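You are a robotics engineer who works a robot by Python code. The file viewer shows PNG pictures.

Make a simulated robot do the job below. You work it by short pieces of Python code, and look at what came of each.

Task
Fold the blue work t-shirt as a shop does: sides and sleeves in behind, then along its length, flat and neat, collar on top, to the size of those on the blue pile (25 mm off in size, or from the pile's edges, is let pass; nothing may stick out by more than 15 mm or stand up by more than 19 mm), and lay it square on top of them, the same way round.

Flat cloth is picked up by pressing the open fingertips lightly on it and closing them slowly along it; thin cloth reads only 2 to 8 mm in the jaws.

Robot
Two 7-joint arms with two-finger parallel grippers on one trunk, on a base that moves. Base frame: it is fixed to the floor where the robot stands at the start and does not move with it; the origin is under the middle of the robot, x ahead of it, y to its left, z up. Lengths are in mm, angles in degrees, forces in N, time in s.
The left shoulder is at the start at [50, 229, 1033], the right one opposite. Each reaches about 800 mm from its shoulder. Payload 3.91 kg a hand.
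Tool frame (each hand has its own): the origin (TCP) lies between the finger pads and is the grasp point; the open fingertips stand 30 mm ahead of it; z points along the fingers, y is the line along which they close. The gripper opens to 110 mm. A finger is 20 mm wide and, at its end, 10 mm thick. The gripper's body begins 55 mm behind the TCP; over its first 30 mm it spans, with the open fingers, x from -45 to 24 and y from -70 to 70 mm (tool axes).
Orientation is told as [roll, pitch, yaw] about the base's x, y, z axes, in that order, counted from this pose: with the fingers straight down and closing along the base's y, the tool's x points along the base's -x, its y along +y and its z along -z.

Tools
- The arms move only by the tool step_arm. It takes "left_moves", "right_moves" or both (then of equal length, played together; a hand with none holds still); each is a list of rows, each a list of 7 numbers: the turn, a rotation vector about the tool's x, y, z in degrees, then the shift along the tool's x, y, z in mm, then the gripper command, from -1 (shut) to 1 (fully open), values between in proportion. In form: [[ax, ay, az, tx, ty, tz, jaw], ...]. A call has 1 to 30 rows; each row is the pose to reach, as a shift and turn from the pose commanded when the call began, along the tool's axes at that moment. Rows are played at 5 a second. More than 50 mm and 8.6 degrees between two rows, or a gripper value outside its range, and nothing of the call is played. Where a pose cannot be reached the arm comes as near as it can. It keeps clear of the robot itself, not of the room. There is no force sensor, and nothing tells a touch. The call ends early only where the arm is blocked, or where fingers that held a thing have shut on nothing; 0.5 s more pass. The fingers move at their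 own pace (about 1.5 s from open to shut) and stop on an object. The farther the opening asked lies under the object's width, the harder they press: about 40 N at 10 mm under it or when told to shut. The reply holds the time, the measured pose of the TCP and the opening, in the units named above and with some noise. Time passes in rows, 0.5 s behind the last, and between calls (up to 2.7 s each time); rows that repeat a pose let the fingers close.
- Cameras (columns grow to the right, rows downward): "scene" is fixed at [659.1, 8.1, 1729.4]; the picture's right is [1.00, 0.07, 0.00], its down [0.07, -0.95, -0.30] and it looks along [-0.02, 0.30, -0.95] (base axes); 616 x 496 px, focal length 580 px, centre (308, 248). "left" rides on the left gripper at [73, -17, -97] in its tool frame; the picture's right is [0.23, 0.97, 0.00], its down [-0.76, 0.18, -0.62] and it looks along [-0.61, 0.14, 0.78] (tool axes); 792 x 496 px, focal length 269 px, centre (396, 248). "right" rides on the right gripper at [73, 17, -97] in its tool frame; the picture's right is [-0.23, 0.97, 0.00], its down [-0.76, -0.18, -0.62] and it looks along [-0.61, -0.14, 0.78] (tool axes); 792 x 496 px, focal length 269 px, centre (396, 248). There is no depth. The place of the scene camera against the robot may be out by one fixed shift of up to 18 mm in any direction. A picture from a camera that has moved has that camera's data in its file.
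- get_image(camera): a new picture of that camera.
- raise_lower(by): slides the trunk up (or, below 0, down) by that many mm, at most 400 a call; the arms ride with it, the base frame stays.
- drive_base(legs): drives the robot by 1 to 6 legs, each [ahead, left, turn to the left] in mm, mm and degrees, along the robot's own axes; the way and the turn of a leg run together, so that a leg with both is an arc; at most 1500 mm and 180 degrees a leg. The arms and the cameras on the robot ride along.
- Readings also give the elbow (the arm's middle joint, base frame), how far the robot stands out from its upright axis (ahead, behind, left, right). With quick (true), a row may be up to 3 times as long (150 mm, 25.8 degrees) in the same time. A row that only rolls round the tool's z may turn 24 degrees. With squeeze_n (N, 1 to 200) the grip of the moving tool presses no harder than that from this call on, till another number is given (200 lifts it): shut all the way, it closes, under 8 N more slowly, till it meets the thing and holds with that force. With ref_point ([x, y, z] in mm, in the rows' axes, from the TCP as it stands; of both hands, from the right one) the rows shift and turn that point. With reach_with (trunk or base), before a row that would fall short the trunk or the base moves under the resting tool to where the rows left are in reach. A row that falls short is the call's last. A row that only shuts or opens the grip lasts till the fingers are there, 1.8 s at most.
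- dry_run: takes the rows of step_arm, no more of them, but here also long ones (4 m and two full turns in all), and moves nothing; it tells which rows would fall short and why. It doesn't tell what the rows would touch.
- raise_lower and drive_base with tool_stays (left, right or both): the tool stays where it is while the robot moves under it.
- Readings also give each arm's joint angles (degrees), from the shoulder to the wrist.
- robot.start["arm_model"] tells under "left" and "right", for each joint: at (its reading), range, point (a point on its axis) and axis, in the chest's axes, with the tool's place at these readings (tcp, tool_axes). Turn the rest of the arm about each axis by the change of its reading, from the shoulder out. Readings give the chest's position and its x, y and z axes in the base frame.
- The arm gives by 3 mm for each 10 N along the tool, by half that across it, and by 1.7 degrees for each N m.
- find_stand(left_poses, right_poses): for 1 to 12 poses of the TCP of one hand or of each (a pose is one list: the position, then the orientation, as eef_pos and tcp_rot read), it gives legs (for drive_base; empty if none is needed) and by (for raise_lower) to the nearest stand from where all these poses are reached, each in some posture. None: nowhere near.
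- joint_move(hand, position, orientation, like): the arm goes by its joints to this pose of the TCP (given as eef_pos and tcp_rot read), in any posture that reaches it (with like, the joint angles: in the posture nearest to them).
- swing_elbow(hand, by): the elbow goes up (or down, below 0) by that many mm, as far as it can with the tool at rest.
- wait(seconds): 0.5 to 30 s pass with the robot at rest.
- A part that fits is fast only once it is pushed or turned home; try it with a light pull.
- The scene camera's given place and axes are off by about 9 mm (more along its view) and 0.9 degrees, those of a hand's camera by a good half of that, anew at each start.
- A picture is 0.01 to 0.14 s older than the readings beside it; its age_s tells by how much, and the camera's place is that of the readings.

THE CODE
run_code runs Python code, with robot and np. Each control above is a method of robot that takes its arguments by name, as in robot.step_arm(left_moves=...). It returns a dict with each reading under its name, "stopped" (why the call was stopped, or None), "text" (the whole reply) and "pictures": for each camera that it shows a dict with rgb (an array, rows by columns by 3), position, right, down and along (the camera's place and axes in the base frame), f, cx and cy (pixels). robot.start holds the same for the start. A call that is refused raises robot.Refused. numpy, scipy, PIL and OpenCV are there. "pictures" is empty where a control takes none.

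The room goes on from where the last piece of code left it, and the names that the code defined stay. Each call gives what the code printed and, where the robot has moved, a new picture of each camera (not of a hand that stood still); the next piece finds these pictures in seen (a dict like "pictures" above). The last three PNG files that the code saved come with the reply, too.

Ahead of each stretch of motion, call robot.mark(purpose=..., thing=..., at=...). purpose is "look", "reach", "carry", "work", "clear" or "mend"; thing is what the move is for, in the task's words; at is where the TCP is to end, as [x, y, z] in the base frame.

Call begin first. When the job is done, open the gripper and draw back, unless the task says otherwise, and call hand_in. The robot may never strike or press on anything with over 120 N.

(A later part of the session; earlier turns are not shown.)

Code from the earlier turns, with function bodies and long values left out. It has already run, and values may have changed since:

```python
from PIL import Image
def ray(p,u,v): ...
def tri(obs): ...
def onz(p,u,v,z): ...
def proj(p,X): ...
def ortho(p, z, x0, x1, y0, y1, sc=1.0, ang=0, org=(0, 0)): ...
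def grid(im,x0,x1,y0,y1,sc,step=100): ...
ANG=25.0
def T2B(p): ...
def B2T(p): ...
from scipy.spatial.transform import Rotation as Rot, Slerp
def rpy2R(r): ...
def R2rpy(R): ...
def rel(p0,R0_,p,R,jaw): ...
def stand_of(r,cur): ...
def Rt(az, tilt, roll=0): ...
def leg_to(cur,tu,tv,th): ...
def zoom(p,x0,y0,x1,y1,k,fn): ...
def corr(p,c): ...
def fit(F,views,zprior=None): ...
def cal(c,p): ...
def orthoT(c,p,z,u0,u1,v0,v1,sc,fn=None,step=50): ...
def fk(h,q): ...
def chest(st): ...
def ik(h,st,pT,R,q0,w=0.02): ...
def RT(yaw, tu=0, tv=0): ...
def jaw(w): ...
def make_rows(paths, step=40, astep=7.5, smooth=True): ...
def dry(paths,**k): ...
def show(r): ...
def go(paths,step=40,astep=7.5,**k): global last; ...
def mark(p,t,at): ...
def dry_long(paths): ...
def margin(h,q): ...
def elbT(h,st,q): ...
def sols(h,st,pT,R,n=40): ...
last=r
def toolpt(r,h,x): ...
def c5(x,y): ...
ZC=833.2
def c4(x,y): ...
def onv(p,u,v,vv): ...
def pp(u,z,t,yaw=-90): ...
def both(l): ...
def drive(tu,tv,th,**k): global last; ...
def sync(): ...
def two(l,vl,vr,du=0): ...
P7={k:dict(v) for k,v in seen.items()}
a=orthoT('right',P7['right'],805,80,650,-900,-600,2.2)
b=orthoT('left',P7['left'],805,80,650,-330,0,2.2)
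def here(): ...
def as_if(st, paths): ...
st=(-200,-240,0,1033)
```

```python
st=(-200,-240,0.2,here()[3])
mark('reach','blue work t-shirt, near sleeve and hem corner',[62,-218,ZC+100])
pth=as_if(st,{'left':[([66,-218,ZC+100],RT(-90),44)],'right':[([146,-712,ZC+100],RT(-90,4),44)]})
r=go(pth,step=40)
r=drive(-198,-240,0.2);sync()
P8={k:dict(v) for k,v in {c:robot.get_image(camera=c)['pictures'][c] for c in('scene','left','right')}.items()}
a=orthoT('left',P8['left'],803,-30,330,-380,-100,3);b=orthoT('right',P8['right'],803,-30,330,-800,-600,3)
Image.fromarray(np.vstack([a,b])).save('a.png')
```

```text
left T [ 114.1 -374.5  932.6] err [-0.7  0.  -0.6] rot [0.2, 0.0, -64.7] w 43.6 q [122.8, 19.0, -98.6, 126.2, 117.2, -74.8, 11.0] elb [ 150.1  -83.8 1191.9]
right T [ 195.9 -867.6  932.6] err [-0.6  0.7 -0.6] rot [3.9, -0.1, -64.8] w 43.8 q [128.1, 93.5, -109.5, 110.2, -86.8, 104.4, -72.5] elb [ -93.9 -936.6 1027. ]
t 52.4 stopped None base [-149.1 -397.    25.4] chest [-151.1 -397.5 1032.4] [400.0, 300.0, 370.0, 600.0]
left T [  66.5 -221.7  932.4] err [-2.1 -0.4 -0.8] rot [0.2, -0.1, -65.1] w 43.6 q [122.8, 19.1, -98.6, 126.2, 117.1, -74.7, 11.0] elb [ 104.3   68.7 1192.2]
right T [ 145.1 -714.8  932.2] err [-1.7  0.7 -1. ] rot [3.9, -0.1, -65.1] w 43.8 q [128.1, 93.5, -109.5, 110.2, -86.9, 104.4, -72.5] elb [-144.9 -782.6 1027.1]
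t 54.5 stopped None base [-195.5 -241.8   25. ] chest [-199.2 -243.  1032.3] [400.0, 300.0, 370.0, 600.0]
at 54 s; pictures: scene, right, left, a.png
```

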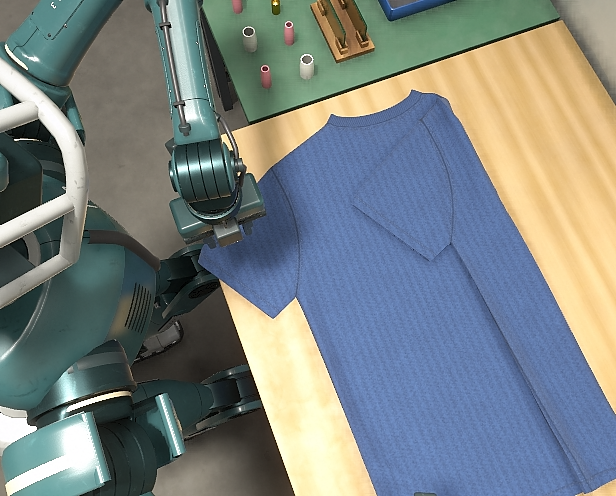

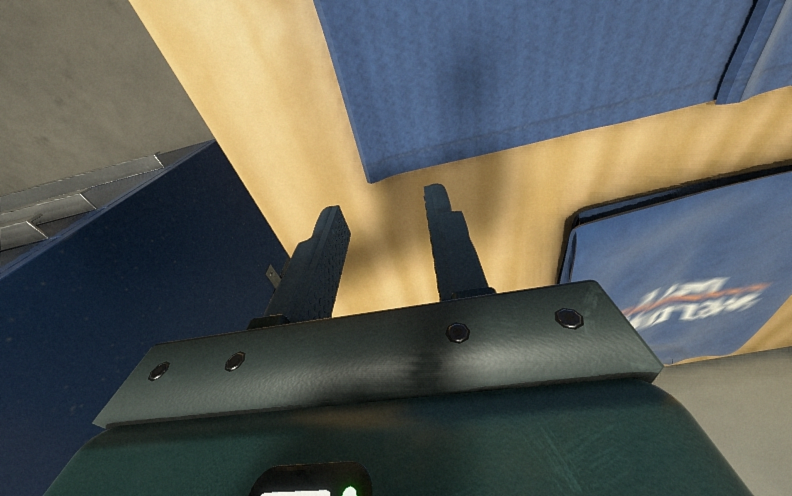

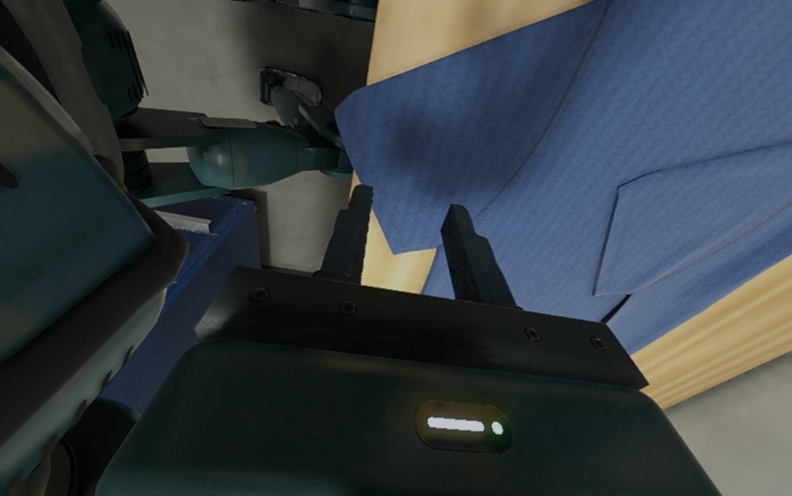

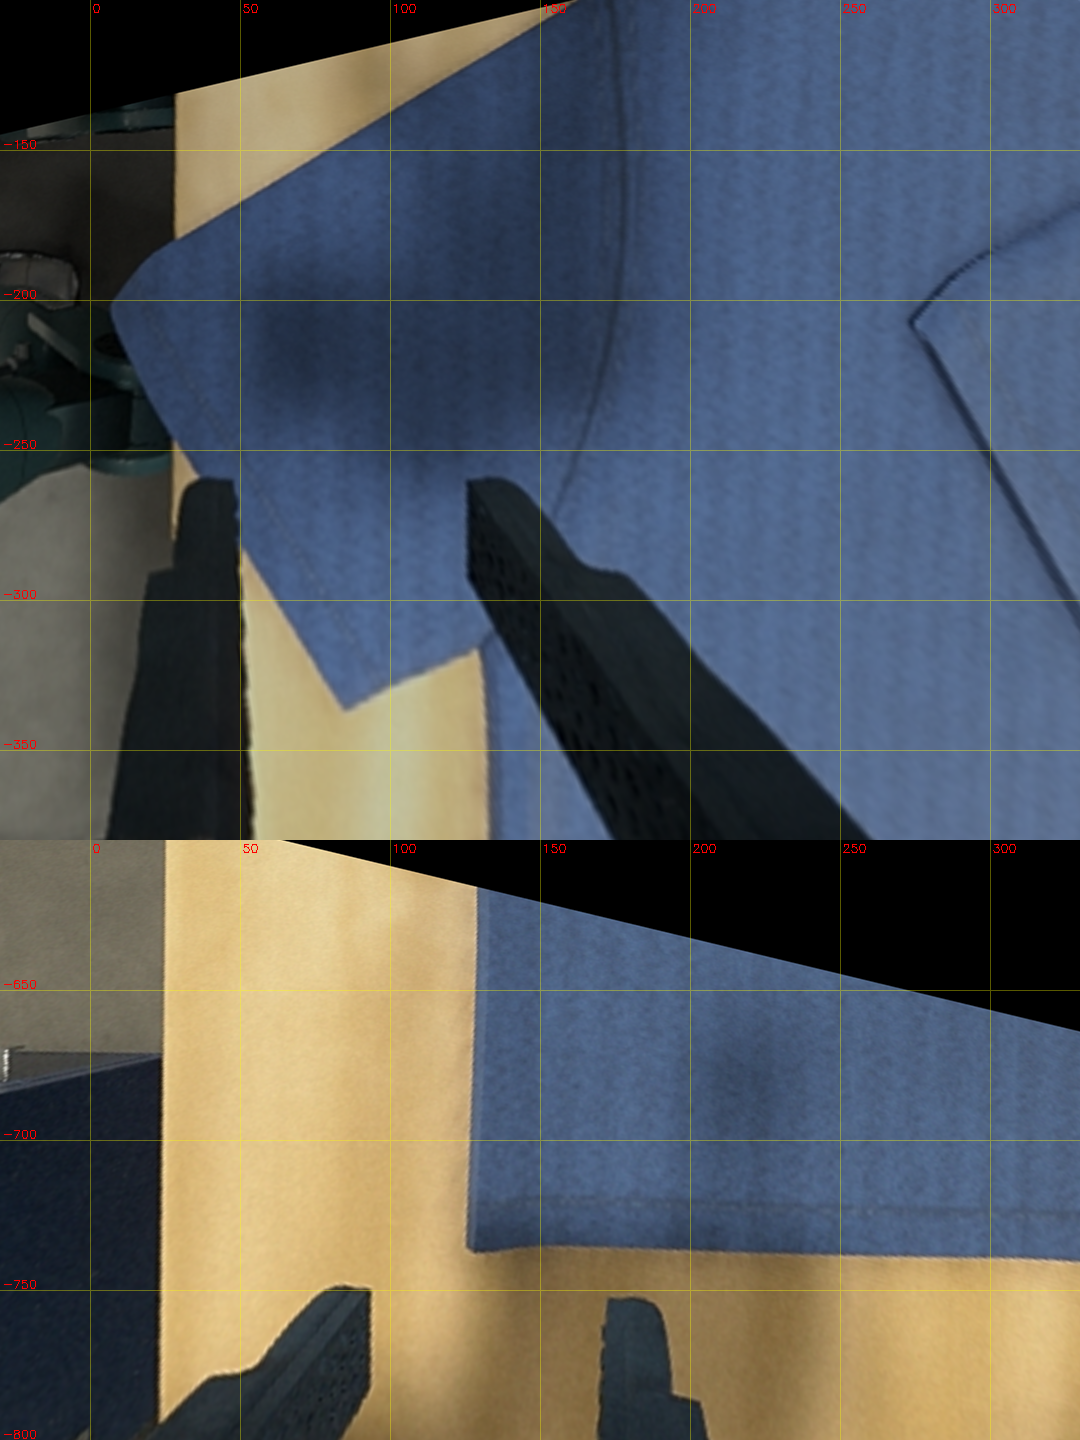

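```python
mark('reach','blue work t-shirt, near sleeve and hem corner',[65,-215,ZC])
r=go({'left':[([65,-215,ZC+20],RT(-90),50),([65,-215,ZC-2.5],RT(-90),50)],'right':[([144,-716,ZC+20],RT(-90,4),50),([144,-716,ZC-3],RT(-90,4),50)]},step=[28,8])
mark('work','blue work t-shirt, pinch sleeve and hem corner',[88,-215,ZC])
ws=[46,42,38,34,30,26,22,18,14,0,0]
def sh(w): return (50-max(w,5))/2
r=go({'left':[([65+sh(w),-215,ZC-2.5],RT(-90),w) for w in ws],'right':[([144+sh(w),-716,ZC-3],RT(-90,4),w) for w in ws]})
```

```text
left T [  64.1 -214.5  833. ] err [-0.9  0.5  2.3] rot [0.1, -0.1, -65.0] w 49.6 q [113.7, 15.3, -111.2, 130.2, 99.3, -64.6, 18.5] elb [ 132.3   50.3 1148.1]
right T [ 144.4 -715.7  833.4] err [0.4 0.3 3.2] rot [3.7, -0.1, -65.2] w 50.8 q [117.6, 96.6, -117.1, 112.4, -93.8, 87.9, -73.4] elb [-161. -782. 1016.]
t 56.4 stopped None base [-195.6 -241.6   25. ] chest [-199.6 -242.  1032.4] [400.0, 300.0, 360.0, 600.0]
left T [  86.1 -214.3  832.9] err [-1.4  0.7  2.2] rot [0.1, -0.4, -65.0] w 3.2 q [112.9, 16.8, -111.6, 126.7, 99.9, -65.4, 13.6] elb [ 131.2   58.3 1142.9]
right T [ 166.  -715.7  833. ] err [-0.5  0.3  2.8] rot [3.9, 0.1, -64.8] w 5.2 q [116.4, 92.2, -117.5, 108.3, -92.2, 85.4, -73.7] elb [-139.9 -781.6 1027. ]
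t 58.9 stopped None base [-195.6 -241.6   25. ] chest [-199.9 -241.9 1032.4] [420.0, 300.0, 370.0, 600.0]
at 59 s; pictures: scene, right, left
```

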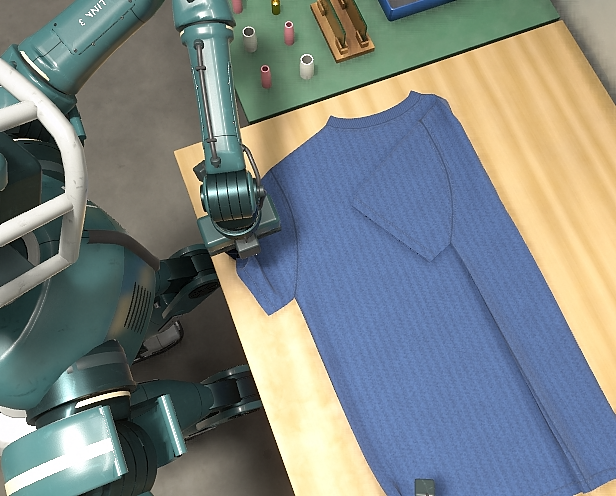

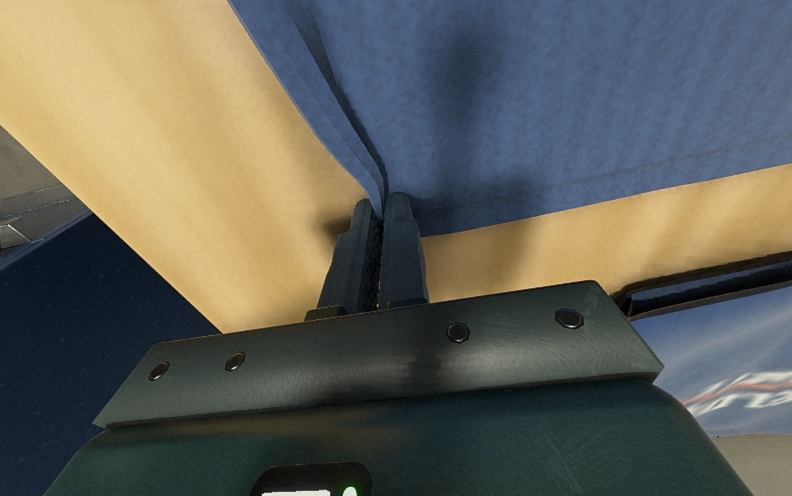

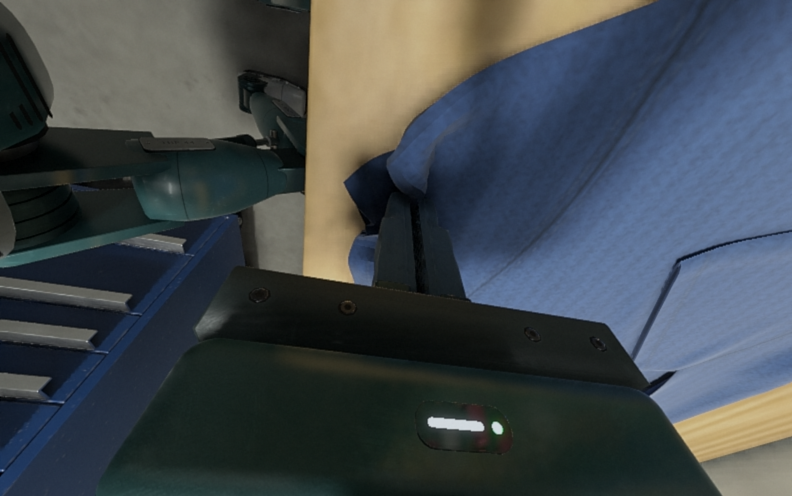

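```python
ZS=ZC-30
def tip(u,v,h,yaw,tu=0,tv=0,w=0):
    R=RT(yaw,tu,tv);d=Rot.from_euler('z',-ANG,degrees=True).as_matrix()@R[:,2]
    return (np.array([u,v,ZS+h])-30*d,R,w)
ths=np.radians(np.arange(10,141,10))
L=[tip(230-143*np.cos(t),-215,136*np.sin(t),-90,0) for t in ths]
Rr=[tip(230-62*np.cos(t),-716-2*np.sin(t),62*np.sin(t),-90,4-np.degrees(t)*0.12) for t in ths]
mark('work','blue work t-shirt, fold the second side and sleeve in',L[-1][0])
r=go({'left':L,'right':Rr})
```

```text
left T [ 338.4 -214.1  920.6] err [-1.1  0.9 -0. ] rot [0.2, 0.0, -65.1] w 3.2 q [108.6, 9.1, -106.5, 66.4, 112.1, -85.5, -36.4] elb [ 144.9   16.7 1126.3]
right T [ 284.7 -718.1  872.1] err [ 0.6 -0.8 -0.2] rot [-12.5, 0.1, -65.1] w 4.6 q [109.6, 57.1, -118.5, 65.0, -74.3, 96.4, -85.4] elb [  26.5 -722.5 1084.9]
t 62.8 stopped None base [-195.6 -241.6   25. ] chest [-199.2 -242.3 1032.6] [590.0, 300.0, 330.0, 550.0]
at 63 s; pictures: scene, right, left
```

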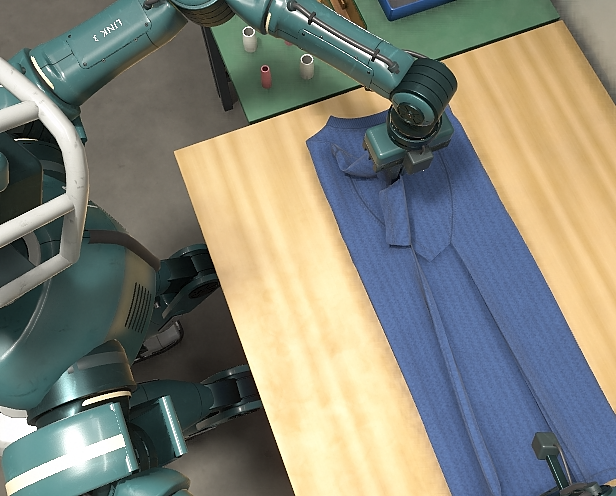

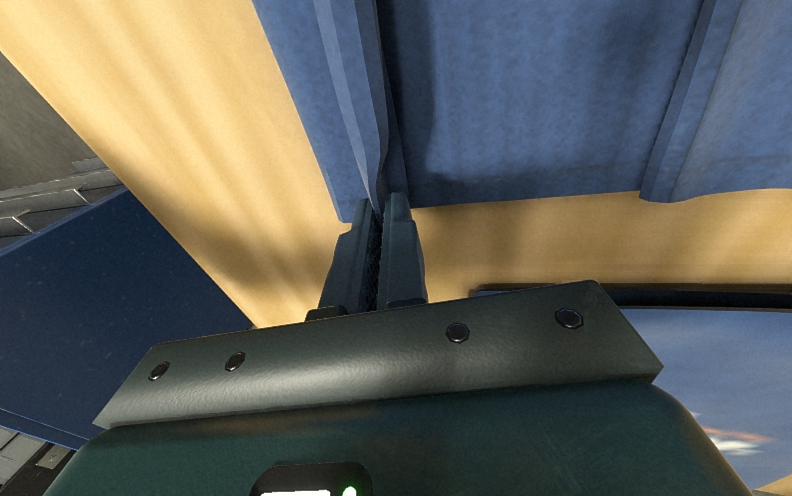

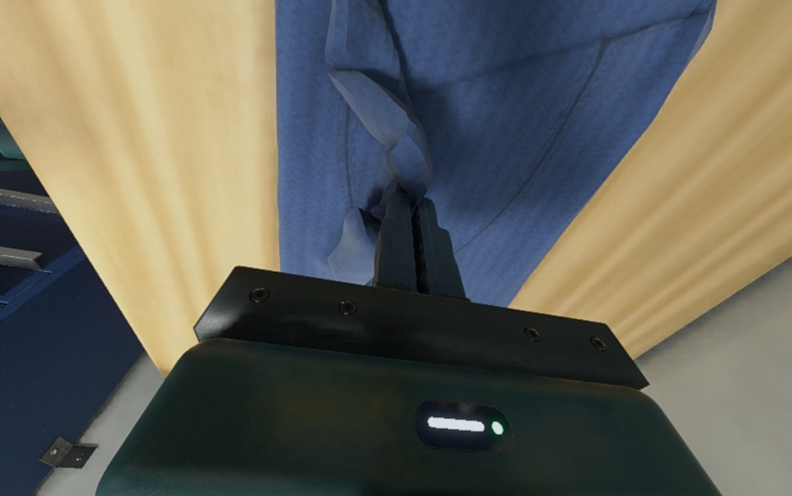

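```python
P9={k:dict(v) for k,v in seen.items()}
orthoT('scene',P9['scene'],805,150,600,-800,0,1.5,'a.png')
zoom(P9['scene'],290,80,500,290,5,'b.png')
a=orthoT('right',P9['right'],806,150,600,-850,-620,2.4);b=orthoT('left',P9['left'],806,150,600,-400,-80,2.4)
Image.fromarray(np.vstack([b,a])).save('c.png')
```

```text
at 63 s; pictures: a.png, b.png, c.png
```

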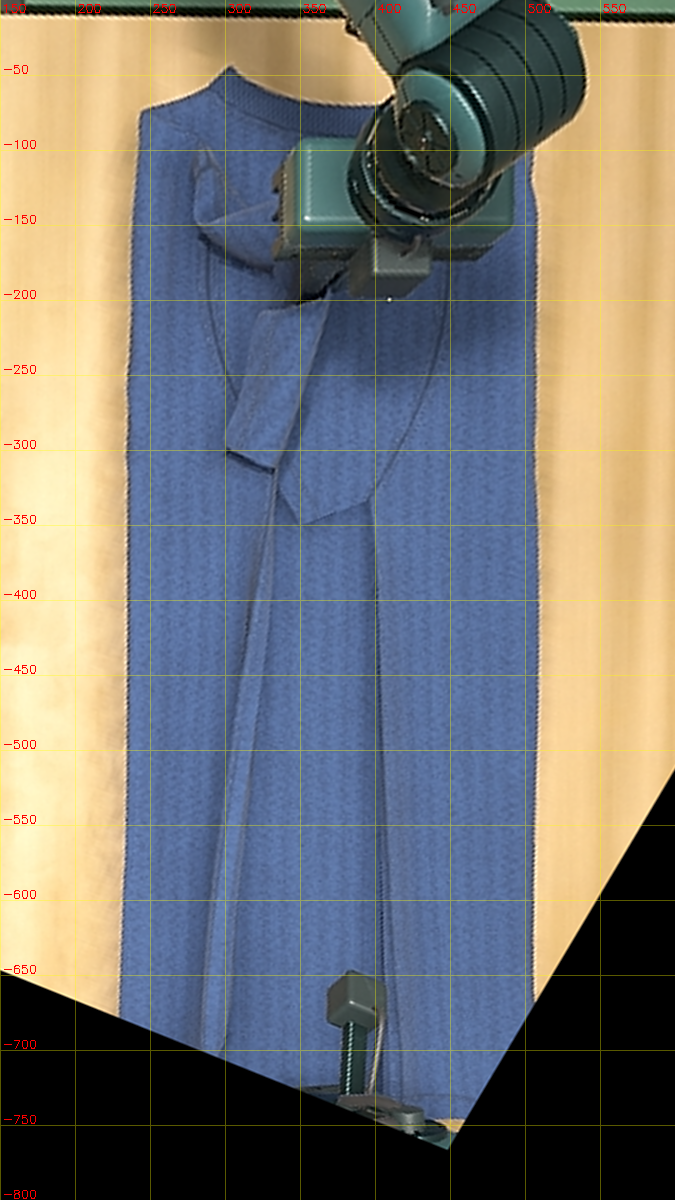

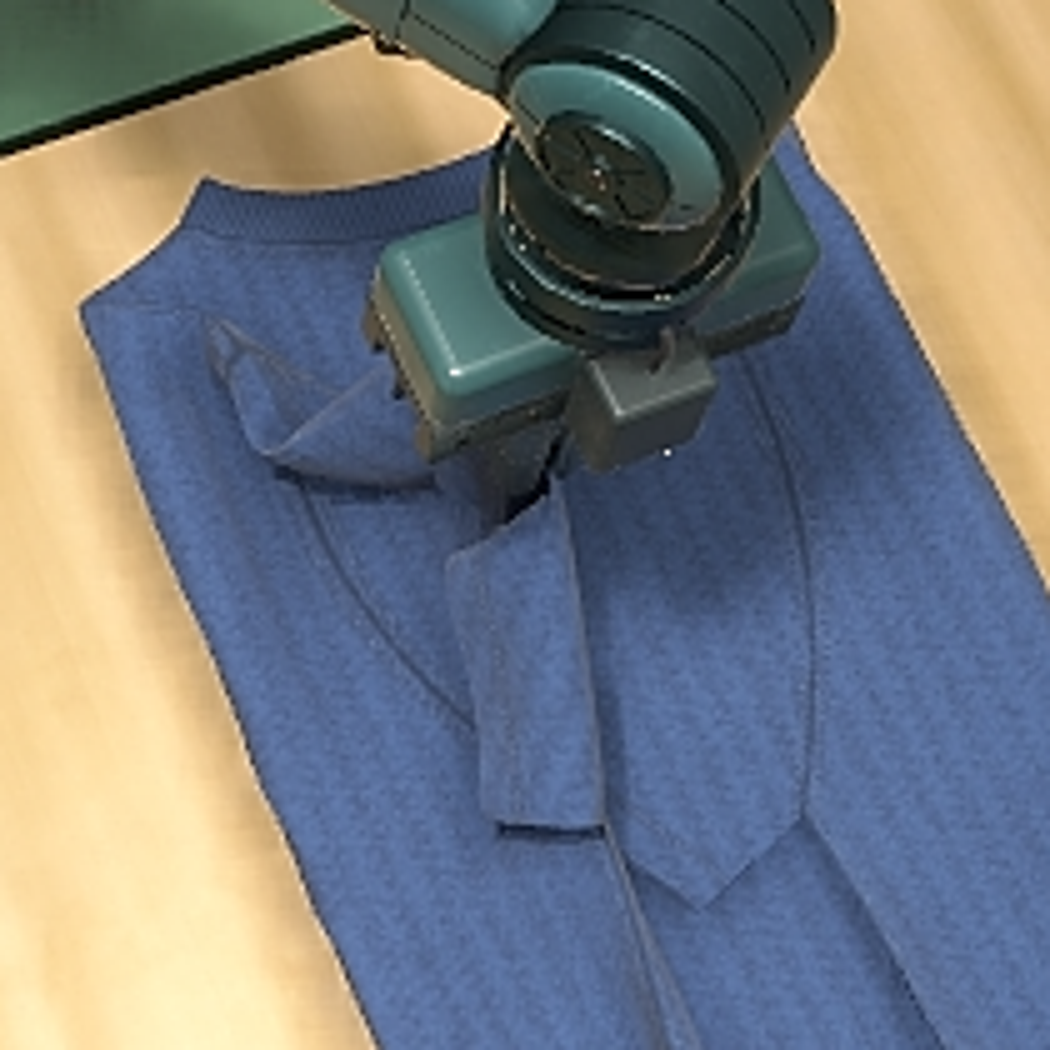

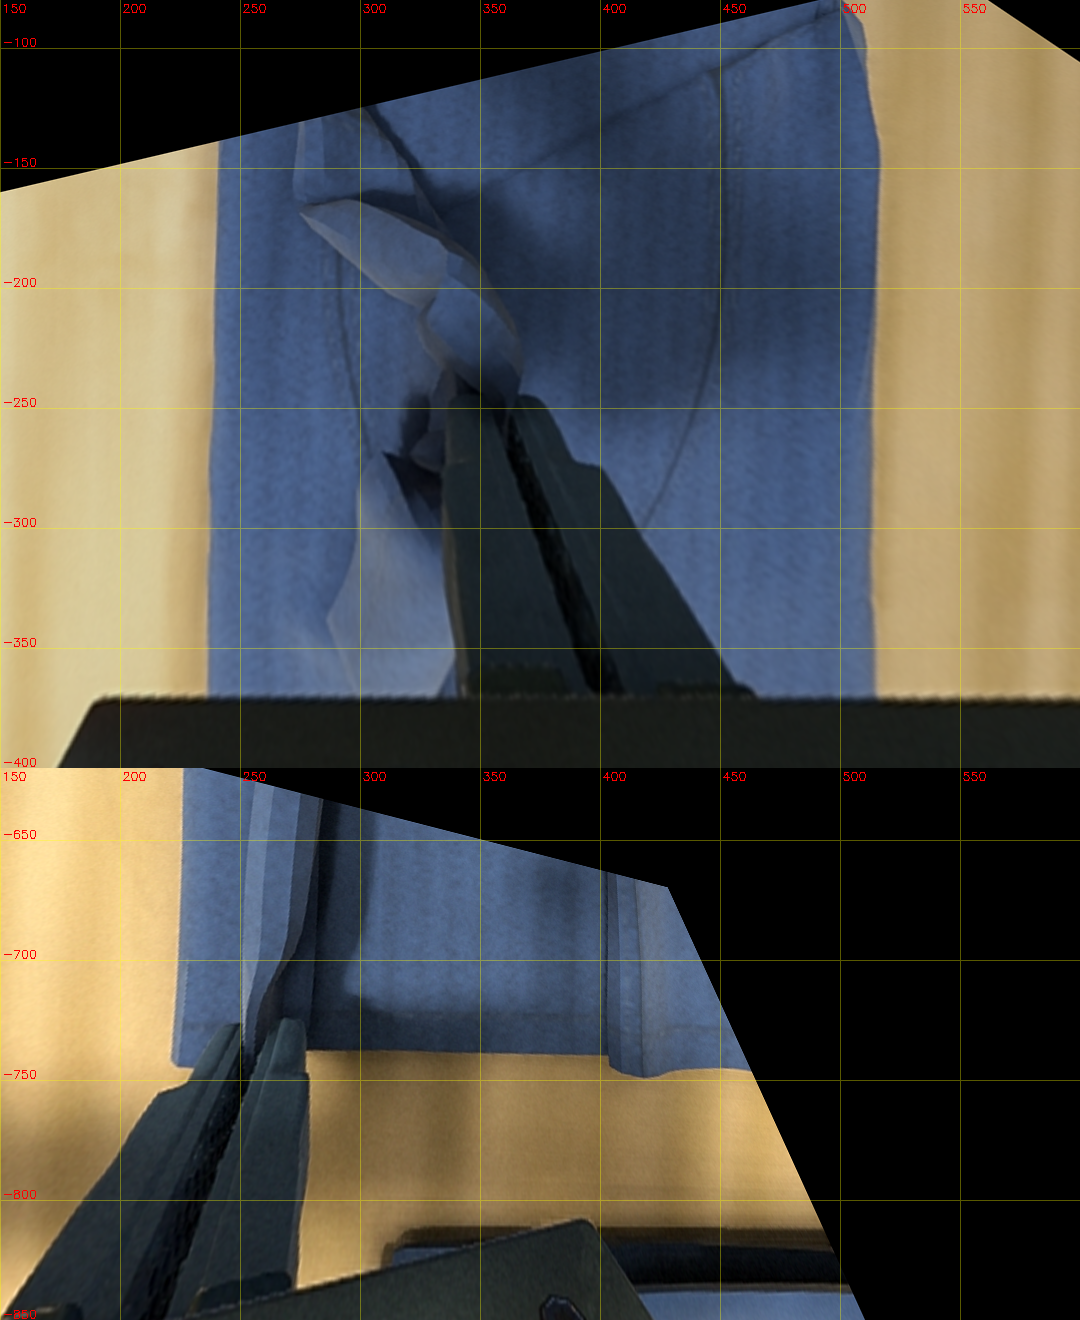

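```python
L=[tip(352,-215,65,-90,0),tip(363,-215,40,-90,-2),tip(370,-215,24,-90,-3),tip(373,-215,13,-90,-4)]
Rr=[tip(288,-717,32,-90,-15),tip(294,-716,22,-90,-17),tip(298,-716,14,-90,-18),tip(300,-716,9,-90,-19)]
mark('work','blue work t-shirt, lay the second side down',L[-1][0])
r=go({'left':L,'right':Rr})
mark('clear','blue work t-shirt',[400,-215,ZC+16])
L=[tip(380,-215,14,-90,0,w=22),tip(392,-215,15,-90,5,w=44),tip(396,-215,15,-90,7,w=50)]
Rr=[tip(306,-716,12,-90,-12,w=22),tip(317,-716,13,-90,-6,w=44),tip(320,-716,13,-90,-4,w=50)]
r=go({'left':L,'right':Rr})
```

```text
left T [ 374.  -214.5  846.1] err [-1.1  0.5 -0. ] rot [-3.9, -0.2, -65.1] w 3.2 q [97.5, 2.3, -107.0, 48.4, 109.7, -85.5, -46.4] elb [ 159.5  -21.1 1067.9]
right T [ 309.5 -715.8  841.4] err [-0.3  0.2  0.8] rot [-18.8, -0.1, -65.2] w 4.6 q [100.7, 46.3, -118.5, 47.4, -71.2, 99.0, -92.3] elb [  75.7 -683.8 1065.2]
t 64.5 stopped None base [-195.6 -241.6   25. ] chest [-199.4 -242.2 1032.6] [640.0, 300.0, 300.0, 520.0]
left T [ 392.1 -214.3  848. ] err [-0.3  0.7  0. ] rot [7.0, 0.1, -65.0] w 50.0 q [100.7, 4.8, -110.9, 56.8, 104.7, -75.1, -40.6] elb [ 157.3   -6.6 1083. ]
right T [ 321.7 -716.5  845.9] err [-0.4 -0.5 -0.2] rot [-3.9, 0.1, -65.2] w 50.0 q [105.0, 55.6, -116.3, 62.3, -75.6, 85.8, -86.0] elb [  36.7 -717.3 1073.1]
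t 65.6 stopped None base [-195.6 -241.6   25. ] chest [-199.1 -242.6 1032.8] [640.0, 300.0, 310.0, 540.0]
at 66 s; pictures: scene, right, left
```

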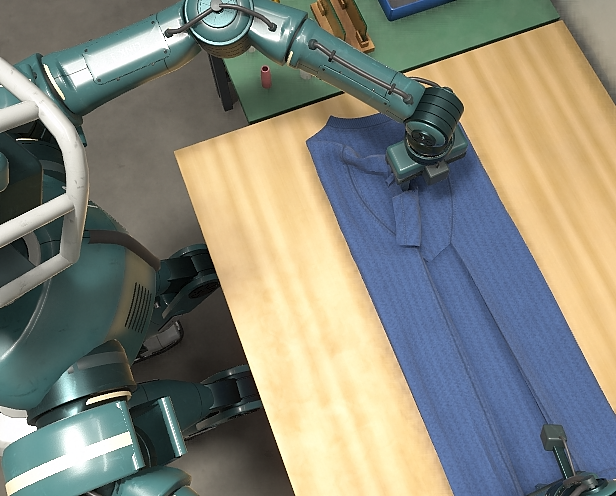

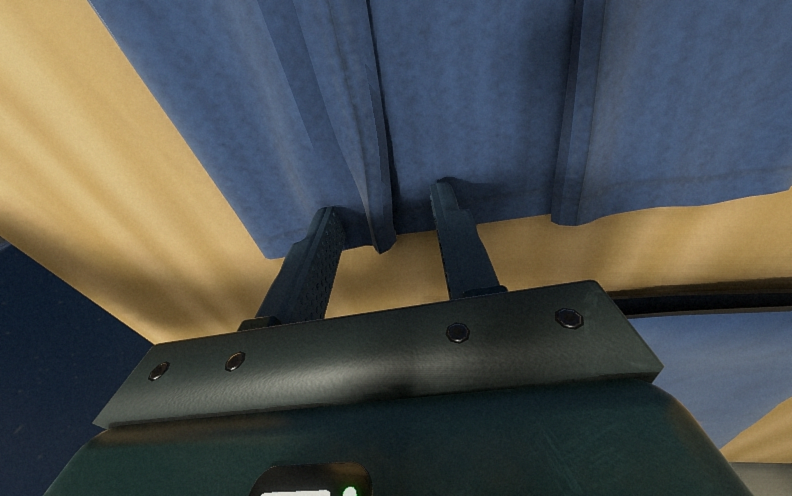

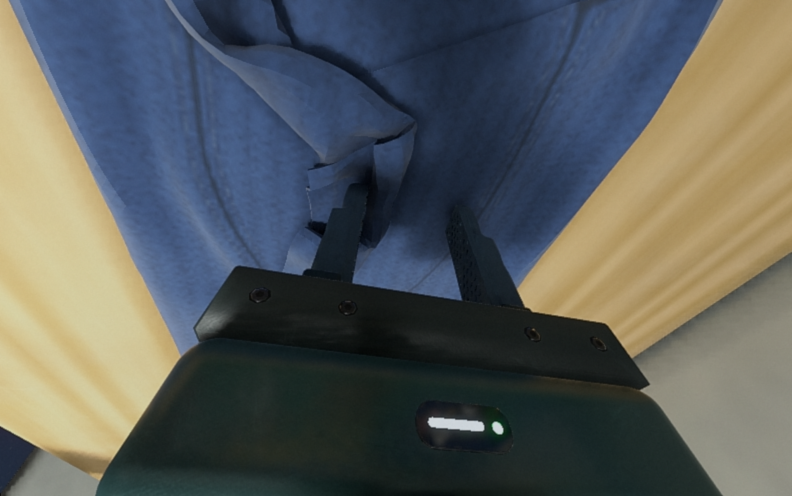

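```python
P10={k:dict(v) for k,v in seen.items()}
mark('clear','blue work t-shirt',[392,-225,ZC+100])
r=go({'left':[tip(398,-215,45,-90,7,w=50),tip(395,-225,100,-90,5,w=50)],'right':[tip(324,-716,45,-90,-2,w=50),tip(310,-700,100,-90,0,w=50)]},step=[16,28])
P11={c:robot.get_image(camera=c)['pictures'][c] for c in('scene','left','right')}
zoom(P11['scene'],290,80,500,290,5,'a.png');zoom(P11['left'],200,0,560,280,4,'b.png');zoom(P10['left'],140,0,520,280,4,'c.png')
```

```text
left T [ 391.4 -224.9  932.5] err [-1.   0.1 -0.6] rot [5.1, 0.2, -65.1] w 50.0 q [106.2, 1.4, -105.0, 48.9, 107.9, -86.6, -44.6] elb [ 150.   -25.4 1113.9]
right T [ 310.6 -700.7  933.6] err [ 0.6 -0.7  0.4] rot [-0.1, 0.1, -65.1] w 50.0 q [116.9, 58.8, -115.5, 70.2, -76.4, 92.7, -81.2] elb [  11.5 -726.4 1105.1]
t 67.5 stopped None base [-195.6 -241.6   25. ] chest [-199.  -242.5 1033.1] [640.0, 300.0, 300.0, 550.0]
at 67 s; pictures: scene, right, left, a.png, b.png, c.png
```

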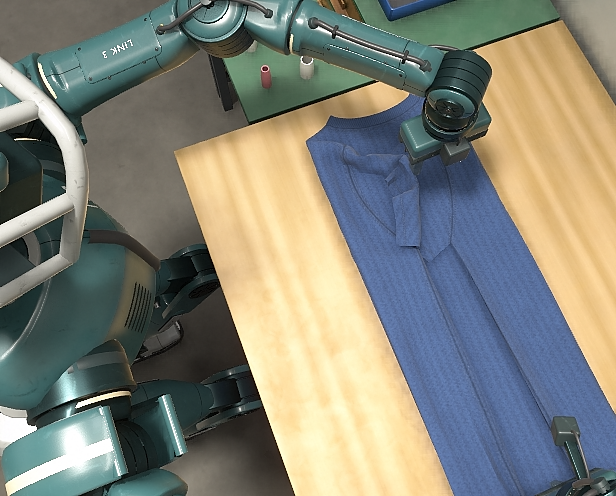

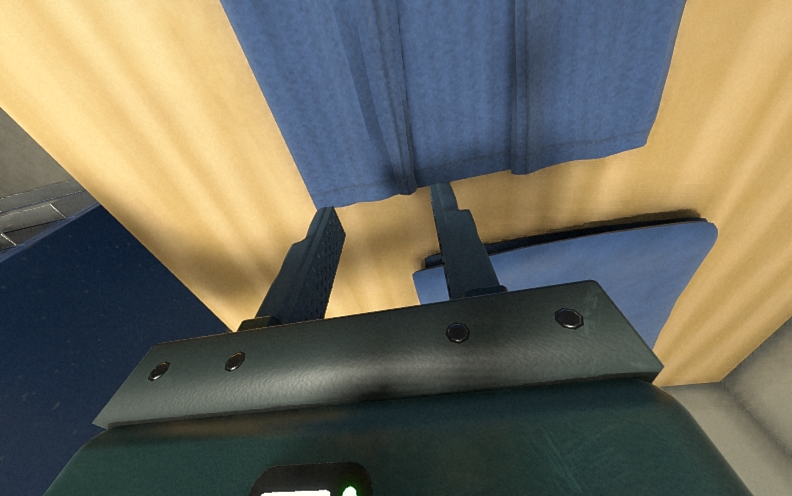

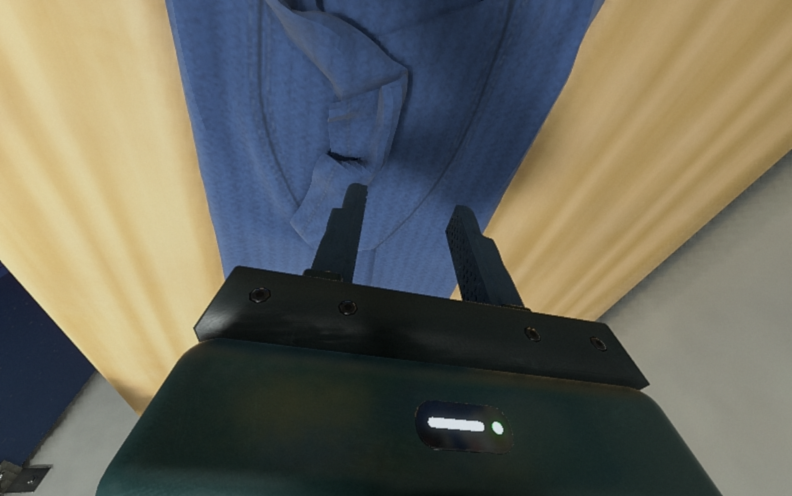

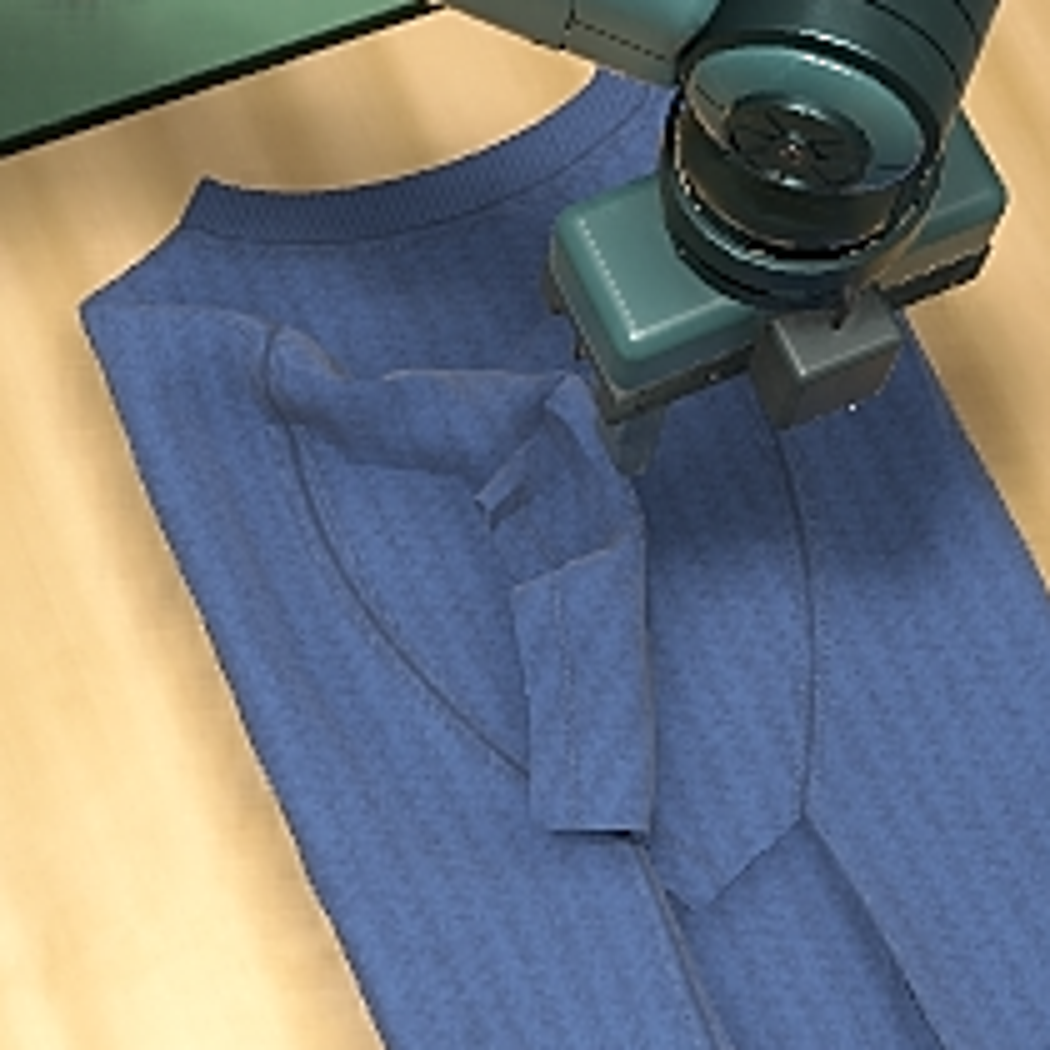

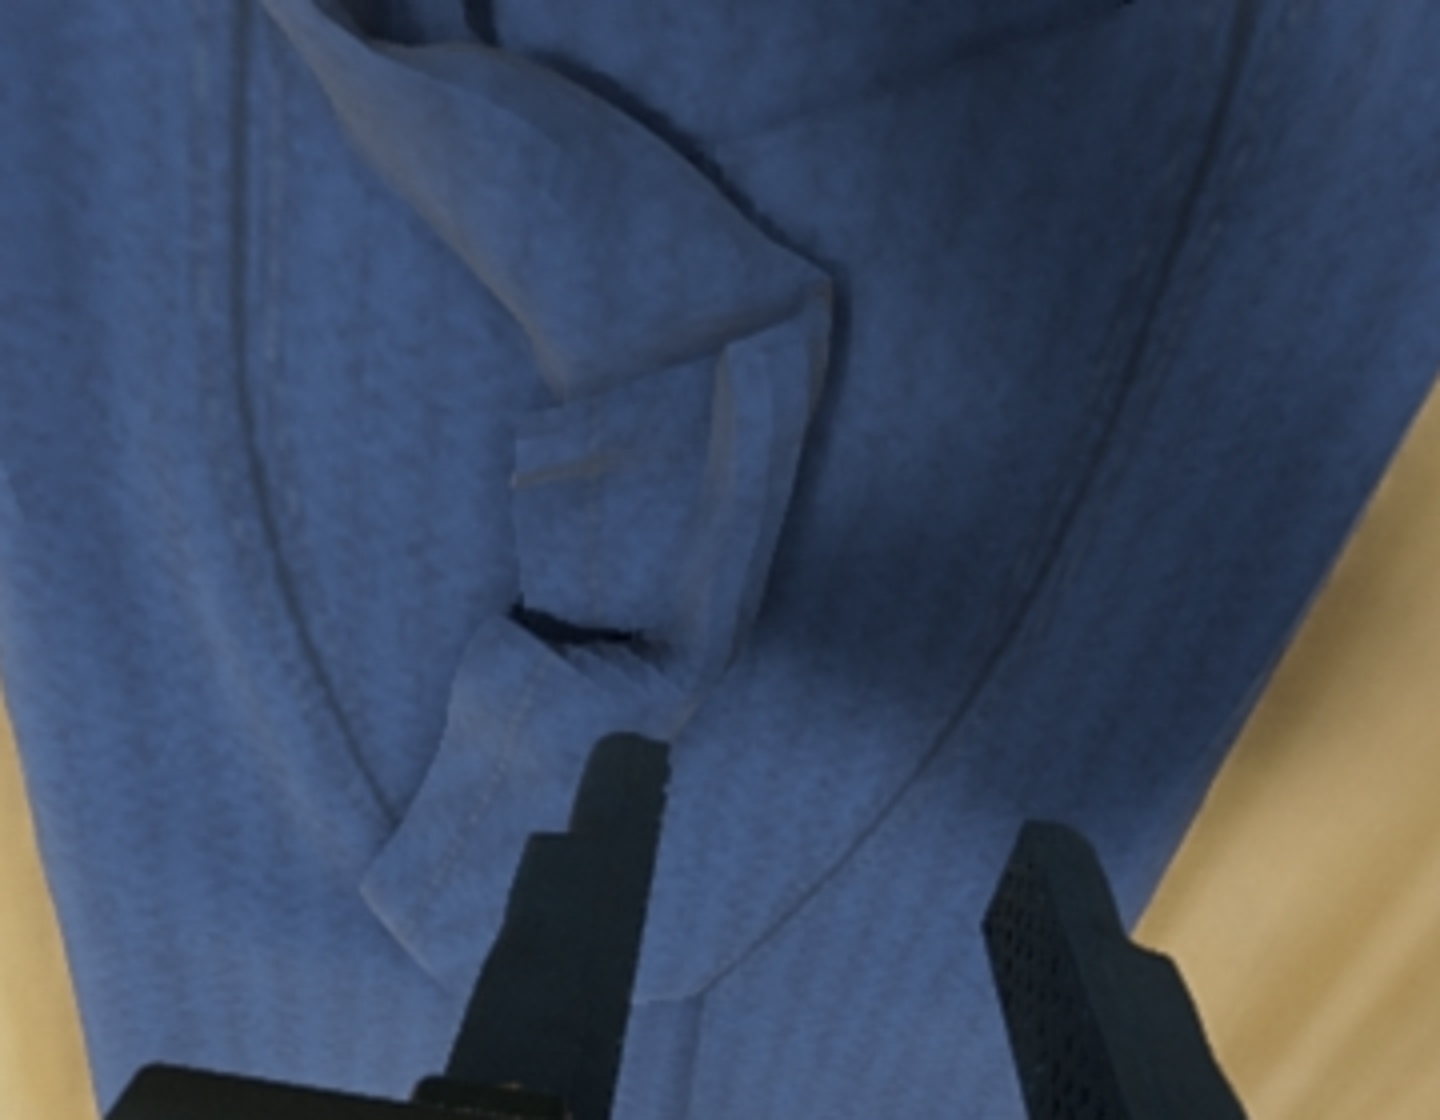

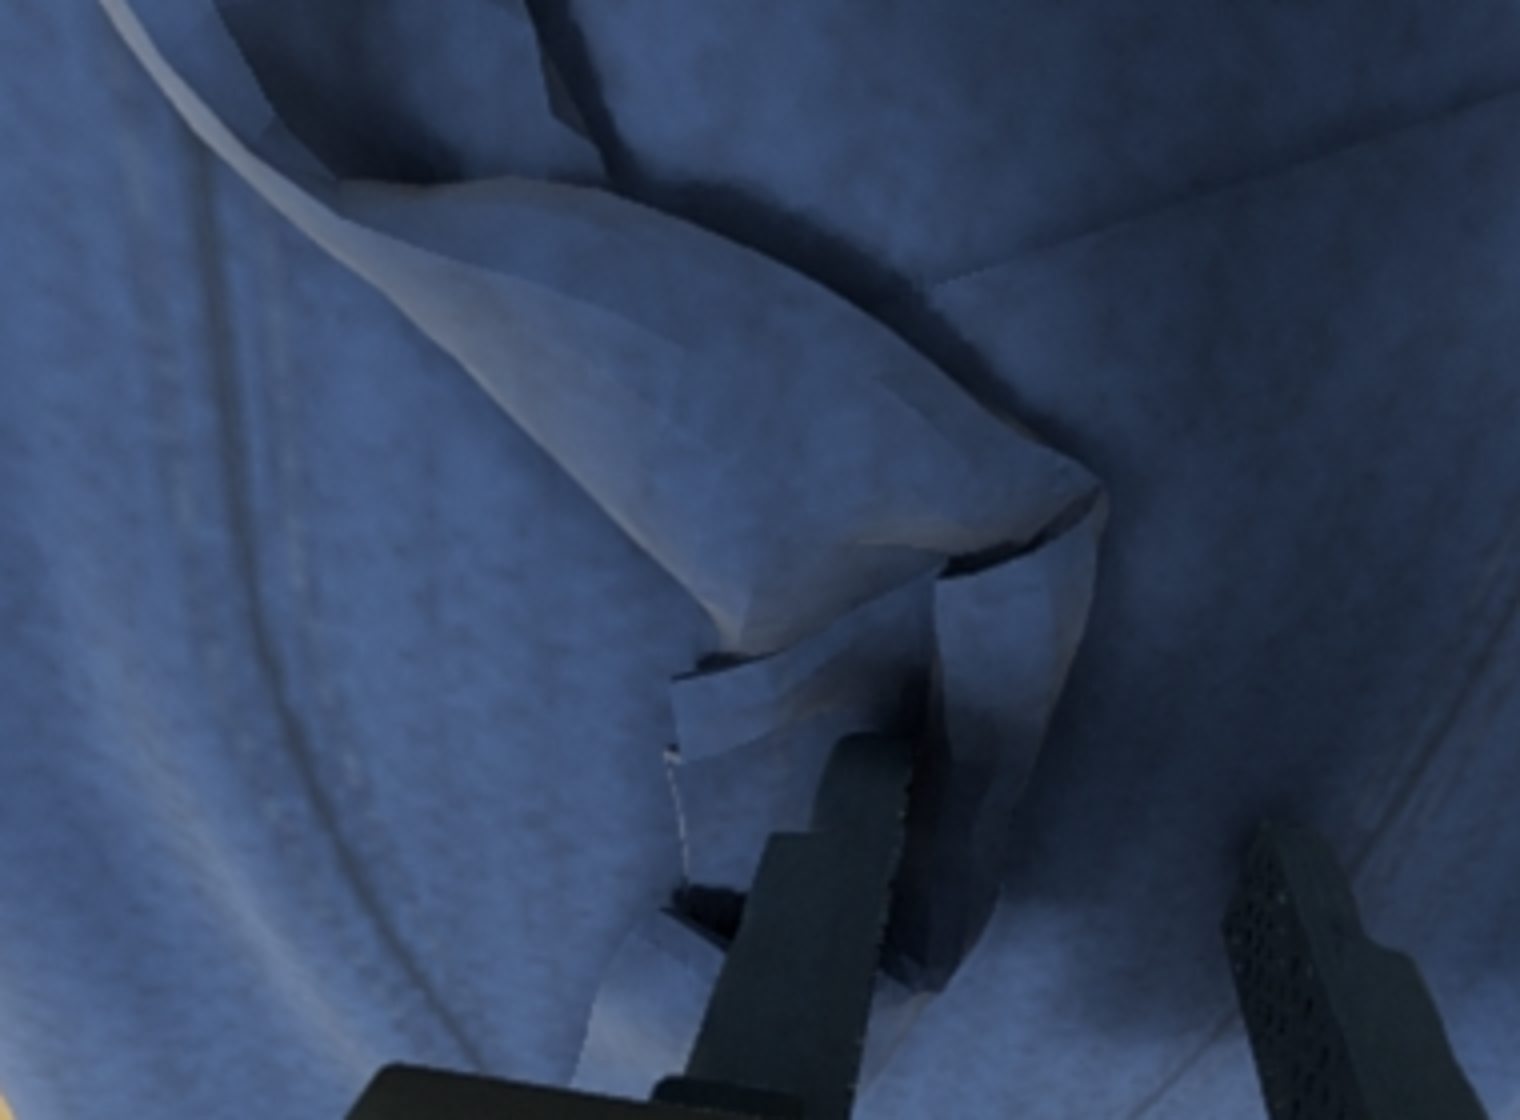

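```python
Sc=cal('scene',P11['scene']);La=cal('left',P11['left']);Lb=cal('left',P10['left'])
fs=lambda x,y:(290+x/5,80+y/5);fa=lambda x,y:(200+x/4,y/4);fb=lambda x,y:(140+x/4,y/4)
obs={'A':[(Sc,*fs(550,830)),(La,*fa(360,885))],
'B':[(Sc,*fs(512,590)),(La,*fa(515,620)),(Lb,*fb(665,910))],
'Bab':[(La,*fa(515,620)),(Lb,*fb(665,910))],
'C':[(Sc,*fs(475,500)),(La,*fa(513,485)),(Lb,*fb(668,752))],
'D':[(Sc,*fs(575,372)),(La,*fa(830,280)),(Lb,*fb(1103,485))],
'Dab':[(La,*fa(830,280)),(Lb,*fb(1103,485))],
'E':[(La,*fa(565,395)),(Lb,*fb(738,648))],
'F':[(Sc,*fs(345,378)),(La,*fa(370,42)),(Lb,*fb(338,180))],
'Fab':[(La,*fa(370,42)),(Lb,*fb(338,180))],
'armpit1':[(Sc,*fs(805,818)),(La,*fa(702,990))],
'edge x':[(La,*fa(735,140)),(Lb,*fb(925,290))]}
for n,o in obs.items():
    x,e=tri(o);print(n,B2T(x),e)
a=orthoT('scene',P11['scene'],815,220,520,-380,-40,3,step=25);b=orthoT('left',P11['left'],815,220,520,-380,-40,3,step=25)
im=np.hstack([a,b]).astype(float);Image.fromarray(np.clip((im-20)*1.5,0,255).astype('u1')).save('a.png')
orthoT('right',P11['right'],808,150,620,-860,-560,2.4,'b.png')
```

```text
A [ 313.  -309.   811.8] [1.9, 1.9]
B [ 340.1 -232.6  818.2] [4.4, 3.0, 1.5]
Bab [ 342.  -233.7  818.3] [0.8, 0.8]
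C [ 339.4 -203.1  827.8] [5.3, 3.3, 2.6]
D [ 389.3 -165.7  815.8] [0.1, 1.2, 1.1]
Dab [ 389.3 -165.7  816.4] [1.2, 1.2]
E [ 348.8 -190.6  823.5] [0.2, 0.2]
F [ 315.  -150.1  832.9] [5.5, 3.7, 2.8]
Fab [ 322.  -150.5  851.3] [0.3, 0.3]
armpit1 [ 398.5 -334.9  801.4] [1.4, 1.4]
edge x [ 367.2 -150.6  824.1] [3.0, 3.0]
at 67 s; pictures: a.png, b.png
```

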